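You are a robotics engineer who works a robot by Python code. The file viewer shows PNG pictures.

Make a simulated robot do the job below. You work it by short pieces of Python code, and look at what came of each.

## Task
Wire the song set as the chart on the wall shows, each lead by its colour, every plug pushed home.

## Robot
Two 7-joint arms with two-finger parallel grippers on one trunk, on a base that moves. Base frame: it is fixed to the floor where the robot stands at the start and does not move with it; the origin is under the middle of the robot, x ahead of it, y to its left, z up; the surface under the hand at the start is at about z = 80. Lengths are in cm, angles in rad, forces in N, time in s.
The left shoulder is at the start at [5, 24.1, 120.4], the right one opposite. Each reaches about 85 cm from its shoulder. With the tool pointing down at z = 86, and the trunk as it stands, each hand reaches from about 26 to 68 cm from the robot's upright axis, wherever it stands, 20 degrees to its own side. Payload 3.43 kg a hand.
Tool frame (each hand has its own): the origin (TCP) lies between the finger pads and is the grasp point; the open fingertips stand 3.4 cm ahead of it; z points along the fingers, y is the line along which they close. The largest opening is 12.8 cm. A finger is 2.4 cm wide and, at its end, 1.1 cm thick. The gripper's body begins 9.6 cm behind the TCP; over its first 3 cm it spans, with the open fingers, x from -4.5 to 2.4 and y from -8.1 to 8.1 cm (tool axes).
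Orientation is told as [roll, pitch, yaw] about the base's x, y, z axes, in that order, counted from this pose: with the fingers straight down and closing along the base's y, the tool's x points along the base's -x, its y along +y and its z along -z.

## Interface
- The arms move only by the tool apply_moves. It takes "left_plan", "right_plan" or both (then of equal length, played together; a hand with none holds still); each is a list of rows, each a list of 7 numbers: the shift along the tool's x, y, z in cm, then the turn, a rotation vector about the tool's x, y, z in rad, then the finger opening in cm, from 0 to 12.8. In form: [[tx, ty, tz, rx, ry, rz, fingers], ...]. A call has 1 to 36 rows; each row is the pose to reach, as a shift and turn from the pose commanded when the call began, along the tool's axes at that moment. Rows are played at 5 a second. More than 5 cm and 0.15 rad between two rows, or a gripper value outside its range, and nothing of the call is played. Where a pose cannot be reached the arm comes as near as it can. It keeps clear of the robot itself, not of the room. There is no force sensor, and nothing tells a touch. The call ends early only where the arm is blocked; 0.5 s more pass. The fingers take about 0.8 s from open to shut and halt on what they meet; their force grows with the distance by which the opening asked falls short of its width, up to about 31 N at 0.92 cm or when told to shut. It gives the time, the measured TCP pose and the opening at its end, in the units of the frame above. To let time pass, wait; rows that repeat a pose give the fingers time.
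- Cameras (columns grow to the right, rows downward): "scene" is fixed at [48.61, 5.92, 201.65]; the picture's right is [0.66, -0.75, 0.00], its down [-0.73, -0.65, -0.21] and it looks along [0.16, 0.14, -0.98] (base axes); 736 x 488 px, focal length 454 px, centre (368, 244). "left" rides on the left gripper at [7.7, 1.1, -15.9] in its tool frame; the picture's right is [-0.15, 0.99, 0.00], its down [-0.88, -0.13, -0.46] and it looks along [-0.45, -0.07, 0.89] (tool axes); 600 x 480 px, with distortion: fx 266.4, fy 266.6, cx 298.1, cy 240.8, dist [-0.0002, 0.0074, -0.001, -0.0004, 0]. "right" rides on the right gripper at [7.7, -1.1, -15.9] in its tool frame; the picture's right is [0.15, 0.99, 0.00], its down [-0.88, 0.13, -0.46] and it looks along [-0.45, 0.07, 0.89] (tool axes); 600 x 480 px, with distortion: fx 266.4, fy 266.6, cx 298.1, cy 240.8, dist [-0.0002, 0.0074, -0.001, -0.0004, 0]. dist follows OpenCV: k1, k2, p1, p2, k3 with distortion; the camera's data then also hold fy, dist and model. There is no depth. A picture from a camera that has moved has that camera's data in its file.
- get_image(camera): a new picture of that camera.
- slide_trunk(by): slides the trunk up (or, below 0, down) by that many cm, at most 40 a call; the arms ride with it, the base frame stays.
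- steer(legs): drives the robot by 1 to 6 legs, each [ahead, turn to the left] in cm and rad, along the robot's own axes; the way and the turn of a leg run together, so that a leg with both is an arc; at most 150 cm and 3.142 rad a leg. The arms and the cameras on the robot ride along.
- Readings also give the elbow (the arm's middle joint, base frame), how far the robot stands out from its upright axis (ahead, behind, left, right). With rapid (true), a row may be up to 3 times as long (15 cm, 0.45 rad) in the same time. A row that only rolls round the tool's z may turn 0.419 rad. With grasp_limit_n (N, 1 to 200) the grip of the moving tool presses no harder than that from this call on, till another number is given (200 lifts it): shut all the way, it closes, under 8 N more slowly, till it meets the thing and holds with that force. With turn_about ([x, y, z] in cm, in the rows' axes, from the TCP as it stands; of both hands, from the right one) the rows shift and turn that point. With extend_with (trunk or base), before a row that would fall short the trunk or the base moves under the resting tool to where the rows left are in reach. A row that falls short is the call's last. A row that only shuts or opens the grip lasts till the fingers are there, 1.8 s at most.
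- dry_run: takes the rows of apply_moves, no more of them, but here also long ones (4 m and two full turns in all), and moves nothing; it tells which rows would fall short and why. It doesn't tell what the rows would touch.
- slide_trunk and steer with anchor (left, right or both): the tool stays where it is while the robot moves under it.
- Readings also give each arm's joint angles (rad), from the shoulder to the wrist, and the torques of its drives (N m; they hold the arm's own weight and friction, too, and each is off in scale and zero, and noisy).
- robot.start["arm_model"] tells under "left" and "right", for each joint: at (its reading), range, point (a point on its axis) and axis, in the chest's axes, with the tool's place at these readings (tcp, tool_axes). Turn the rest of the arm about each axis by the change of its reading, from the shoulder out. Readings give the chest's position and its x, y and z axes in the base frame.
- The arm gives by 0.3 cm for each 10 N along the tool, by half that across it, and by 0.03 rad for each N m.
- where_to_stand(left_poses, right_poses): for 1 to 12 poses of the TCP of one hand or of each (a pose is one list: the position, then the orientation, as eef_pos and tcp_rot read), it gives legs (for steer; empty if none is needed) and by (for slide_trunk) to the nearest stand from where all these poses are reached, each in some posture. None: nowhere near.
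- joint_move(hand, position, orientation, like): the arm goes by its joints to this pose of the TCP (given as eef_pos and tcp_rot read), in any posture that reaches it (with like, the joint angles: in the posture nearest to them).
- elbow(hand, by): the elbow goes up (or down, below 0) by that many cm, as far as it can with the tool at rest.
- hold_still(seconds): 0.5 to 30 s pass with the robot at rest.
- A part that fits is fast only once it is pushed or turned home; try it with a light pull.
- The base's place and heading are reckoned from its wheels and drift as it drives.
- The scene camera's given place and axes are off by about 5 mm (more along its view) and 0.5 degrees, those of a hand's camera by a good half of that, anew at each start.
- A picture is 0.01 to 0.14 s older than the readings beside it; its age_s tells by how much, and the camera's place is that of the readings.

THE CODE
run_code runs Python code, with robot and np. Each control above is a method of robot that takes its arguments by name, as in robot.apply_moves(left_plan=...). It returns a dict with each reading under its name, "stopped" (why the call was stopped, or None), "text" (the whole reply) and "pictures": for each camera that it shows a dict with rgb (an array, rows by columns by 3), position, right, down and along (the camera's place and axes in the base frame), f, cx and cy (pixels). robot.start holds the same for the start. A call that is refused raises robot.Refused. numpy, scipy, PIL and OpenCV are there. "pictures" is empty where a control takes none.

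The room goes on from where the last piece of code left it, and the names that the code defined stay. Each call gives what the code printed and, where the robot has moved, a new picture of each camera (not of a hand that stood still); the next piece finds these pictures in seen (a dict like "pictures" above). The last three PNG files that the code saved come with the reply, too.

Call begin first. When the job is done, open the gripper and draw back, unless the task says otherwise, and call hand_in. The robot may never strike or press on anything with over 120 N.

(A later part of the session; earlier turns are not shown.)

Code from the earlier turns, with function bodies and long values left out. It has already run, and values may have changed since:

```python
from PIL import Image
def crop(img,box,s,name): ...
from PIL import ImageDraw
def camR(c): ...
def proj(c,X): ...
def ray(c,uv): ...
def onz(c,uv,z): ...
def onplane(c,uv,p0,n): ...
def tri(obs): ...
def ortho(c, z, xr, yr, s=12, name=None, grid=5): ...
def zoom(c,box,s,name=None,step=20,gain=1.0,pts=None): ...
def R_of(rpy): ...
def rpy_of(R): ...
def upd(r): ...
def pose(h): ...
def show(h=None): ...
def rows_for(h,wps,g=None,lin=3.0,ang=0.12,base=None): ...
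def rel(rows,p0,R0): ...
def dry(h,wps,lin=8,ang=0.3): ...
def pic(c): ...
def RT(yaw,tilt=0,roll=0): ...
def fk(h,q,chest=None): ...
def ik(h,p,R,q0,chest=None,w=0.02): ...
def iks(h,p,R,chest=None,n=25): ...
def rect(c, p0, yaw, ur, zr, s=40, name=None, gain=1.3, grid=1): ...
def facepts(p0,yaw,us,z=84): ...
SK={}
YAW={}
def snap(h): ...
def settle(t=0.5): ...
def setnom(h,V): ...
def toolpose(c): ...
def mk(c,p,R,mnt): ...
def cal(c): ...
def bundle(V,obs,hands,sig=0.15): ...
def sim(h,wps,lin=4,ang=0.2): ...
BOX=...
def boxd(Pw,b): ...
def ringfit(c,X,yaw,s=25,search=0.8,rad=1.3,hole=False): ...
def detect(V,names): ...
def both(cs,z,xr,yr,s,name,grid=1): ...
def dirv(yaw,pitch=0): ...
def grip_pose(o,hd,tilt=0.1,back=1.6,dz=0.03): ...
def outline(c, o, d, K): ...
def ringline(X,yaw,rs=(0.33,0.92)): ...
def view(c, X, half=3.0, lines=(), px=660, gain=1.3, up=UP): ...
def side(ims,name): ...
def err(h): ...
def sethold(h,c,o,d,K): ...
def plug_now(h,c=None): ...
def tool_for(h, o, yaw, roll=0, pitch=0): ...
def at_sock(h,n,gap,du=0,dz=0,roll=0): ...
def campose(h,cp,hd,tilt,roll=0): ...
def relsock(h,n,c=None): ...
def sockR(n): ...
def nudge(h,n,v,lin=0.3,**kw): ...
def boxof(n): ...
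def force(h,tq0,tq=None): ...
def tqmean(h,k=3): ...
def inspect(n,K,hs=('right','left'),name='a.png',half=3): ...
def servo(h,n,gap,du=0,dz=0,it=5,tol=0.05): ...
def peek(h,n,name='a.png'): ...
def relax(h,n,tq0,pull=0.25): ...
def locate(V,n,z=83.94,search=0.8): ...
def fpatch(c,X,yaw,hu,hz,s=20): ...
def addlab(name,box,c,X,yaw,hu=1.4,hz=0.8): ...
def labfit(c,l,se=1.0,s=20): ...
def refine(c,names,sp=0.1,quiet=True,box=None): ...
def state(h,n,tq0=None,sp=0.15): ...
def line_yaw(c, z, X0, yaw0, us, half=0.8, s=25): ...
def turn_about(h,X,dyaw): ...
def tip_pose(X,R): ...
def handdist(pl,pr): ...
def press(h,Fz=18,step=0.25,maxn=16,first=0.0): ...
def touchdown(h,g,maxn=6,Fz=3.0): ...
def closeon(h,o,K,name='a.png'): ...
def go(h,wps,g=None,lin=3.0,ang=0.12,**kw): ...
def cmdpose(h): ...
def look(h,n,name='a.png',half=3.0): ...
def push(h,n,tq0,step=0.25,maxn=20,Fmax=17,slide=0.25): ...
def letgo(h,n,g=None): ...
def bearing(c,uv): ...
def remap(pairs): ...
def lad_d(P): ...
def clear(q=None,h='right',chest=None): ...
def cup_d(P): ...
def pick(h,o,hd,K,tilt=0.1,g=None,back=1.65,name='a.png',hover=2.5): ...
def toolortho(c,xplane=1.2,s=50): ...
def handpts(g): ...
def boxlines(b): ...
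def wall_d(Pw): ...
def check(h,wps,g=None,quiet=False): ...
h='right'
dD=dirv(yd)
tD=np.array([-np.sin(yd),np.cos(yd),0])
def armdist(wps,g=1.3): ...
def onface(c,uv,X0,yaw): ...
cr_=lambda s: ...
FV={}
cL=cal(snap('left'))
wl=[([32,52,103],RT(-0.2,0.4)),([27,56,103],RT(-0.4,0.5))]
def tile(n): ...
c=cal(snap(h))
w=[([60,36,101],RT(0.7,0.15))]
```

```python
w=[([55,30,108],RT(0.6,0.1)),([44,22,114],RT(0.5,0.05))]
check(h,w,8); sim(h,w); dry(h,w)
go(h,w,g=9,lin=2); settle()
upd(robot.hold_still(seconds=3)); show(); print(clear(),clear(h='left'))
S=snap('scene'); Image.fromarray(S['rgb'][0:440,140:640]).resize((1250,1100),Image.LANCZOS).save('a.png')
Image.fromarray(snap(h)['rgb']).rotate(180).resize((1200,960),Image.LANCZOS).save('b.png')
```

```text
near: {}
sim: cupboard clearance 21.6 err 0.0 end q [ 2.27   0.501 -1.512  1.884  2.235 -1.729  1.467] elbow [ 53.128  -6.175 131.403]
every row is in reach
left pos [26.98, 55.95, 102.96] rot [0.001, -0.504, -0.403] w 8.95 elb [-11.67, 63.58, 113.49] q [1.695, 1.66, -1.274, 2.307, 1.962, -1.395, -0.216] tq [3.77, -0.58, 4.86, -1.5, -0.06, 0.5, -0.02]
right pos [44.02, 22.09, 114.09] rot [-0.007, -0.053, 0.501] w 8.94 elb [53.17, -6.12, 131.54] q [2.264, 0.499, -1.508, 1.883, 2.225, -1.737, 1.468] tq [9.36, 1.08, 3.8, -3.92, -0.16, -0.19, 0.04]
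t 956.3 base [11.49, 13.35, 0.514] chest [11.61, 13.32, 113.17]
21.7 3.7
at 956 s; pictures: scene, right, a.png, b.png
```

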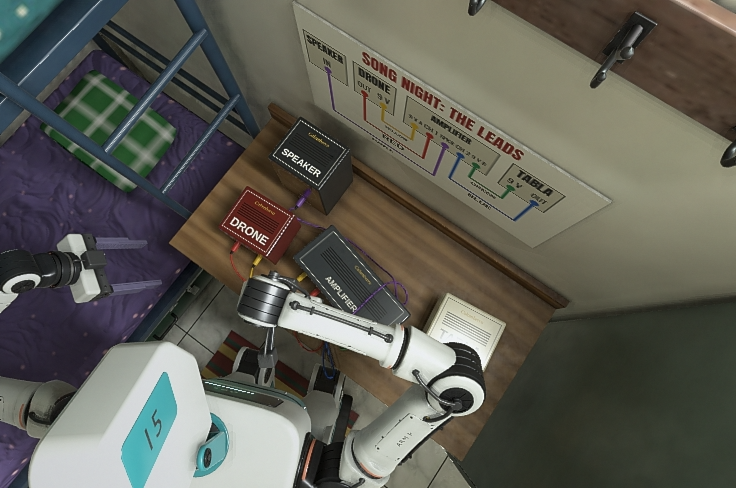

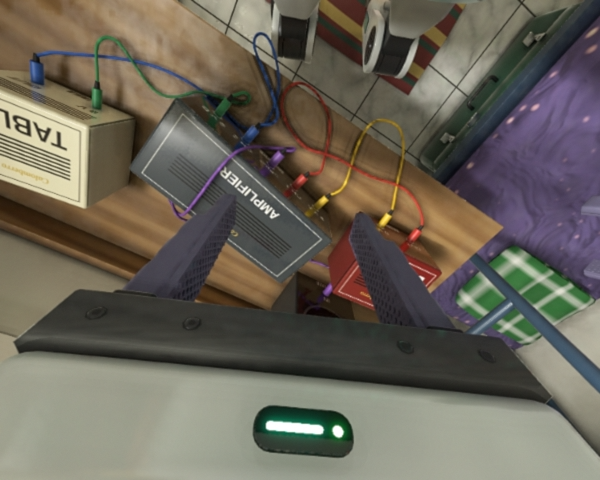

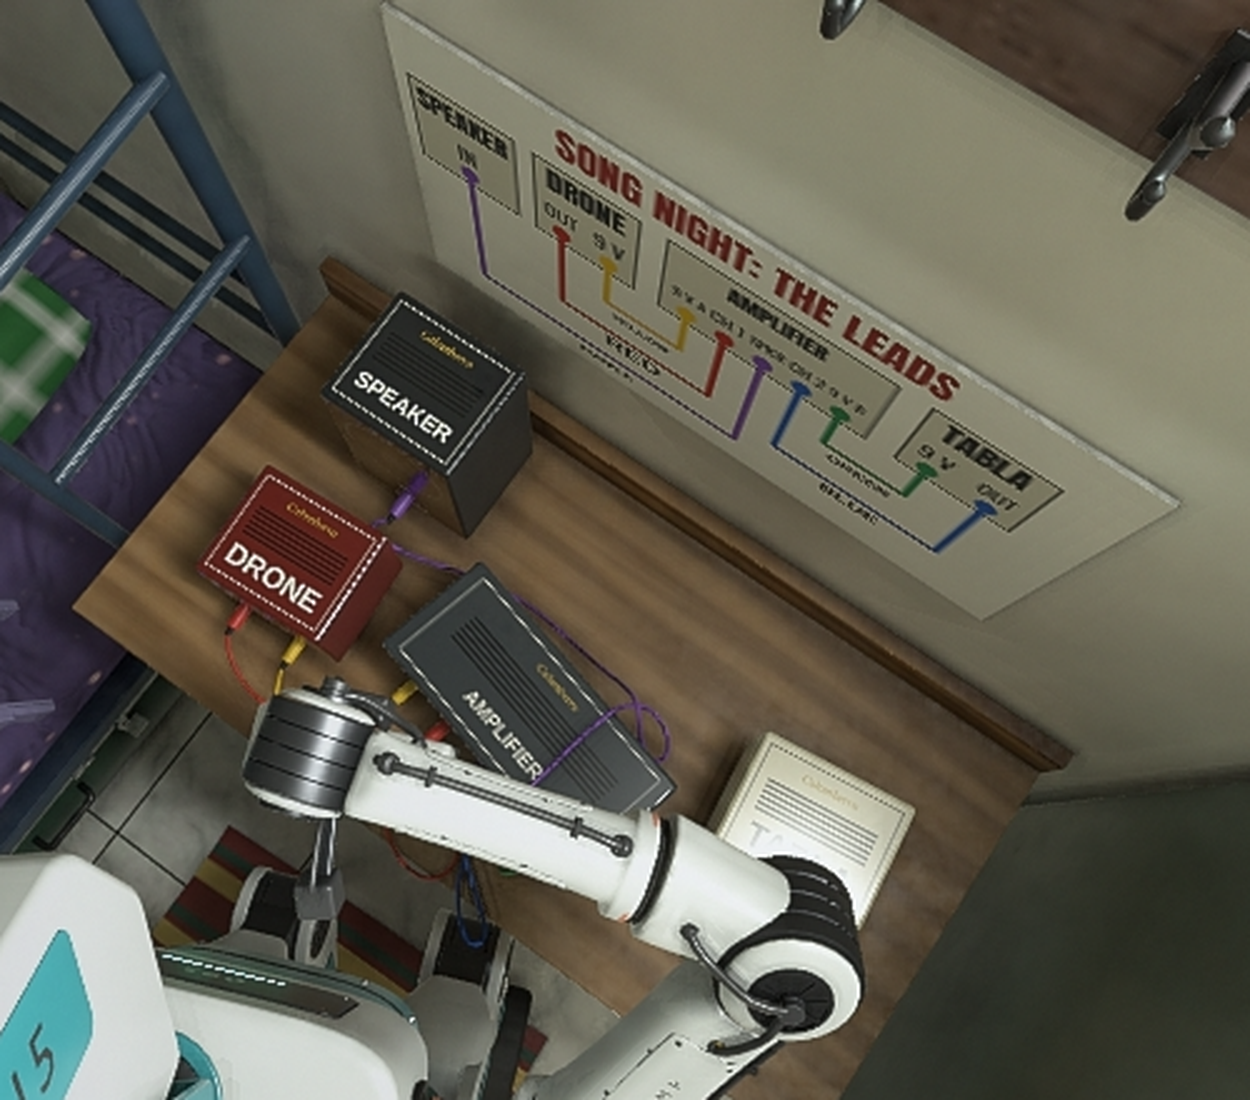

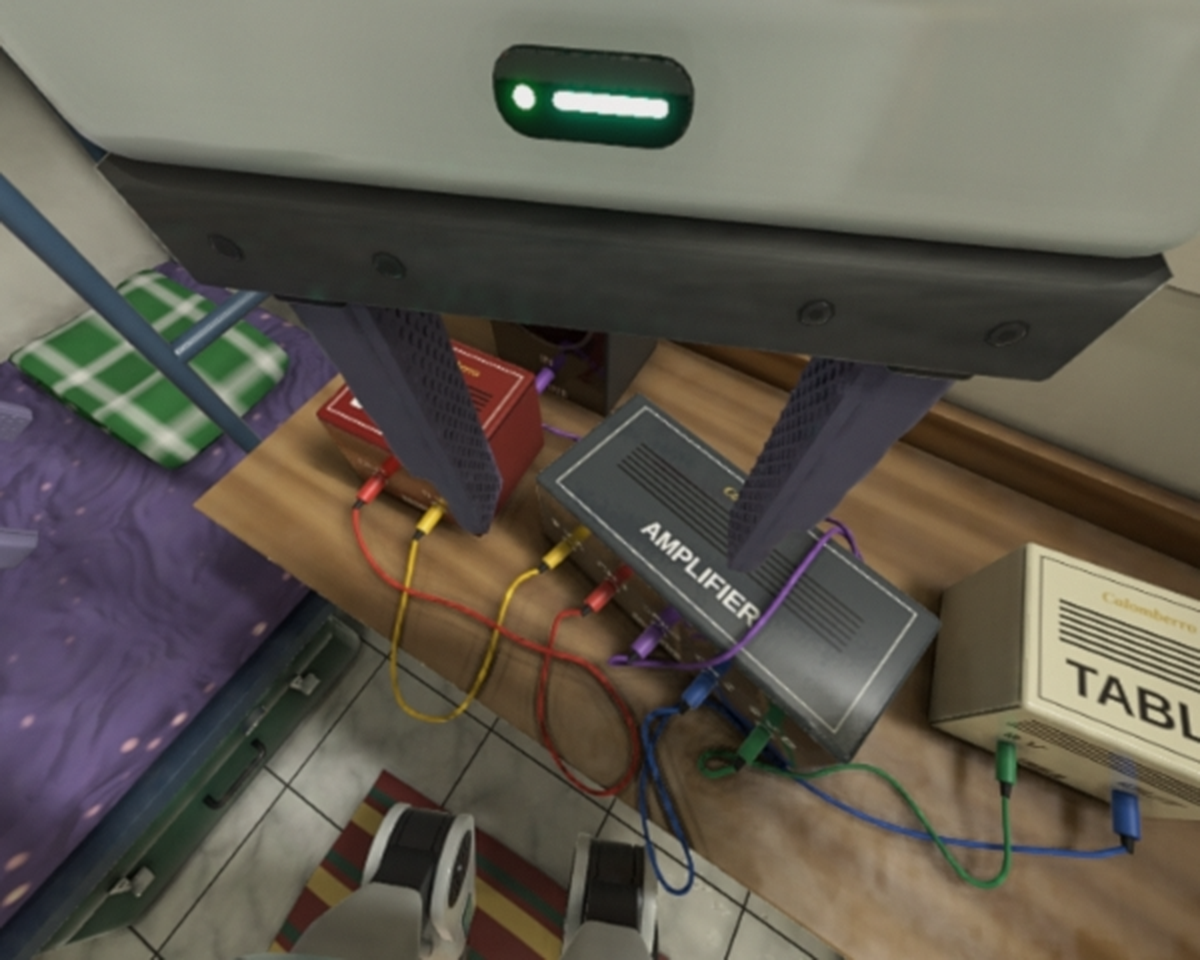

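Request:
hand_in()

```text
Handed in.
```

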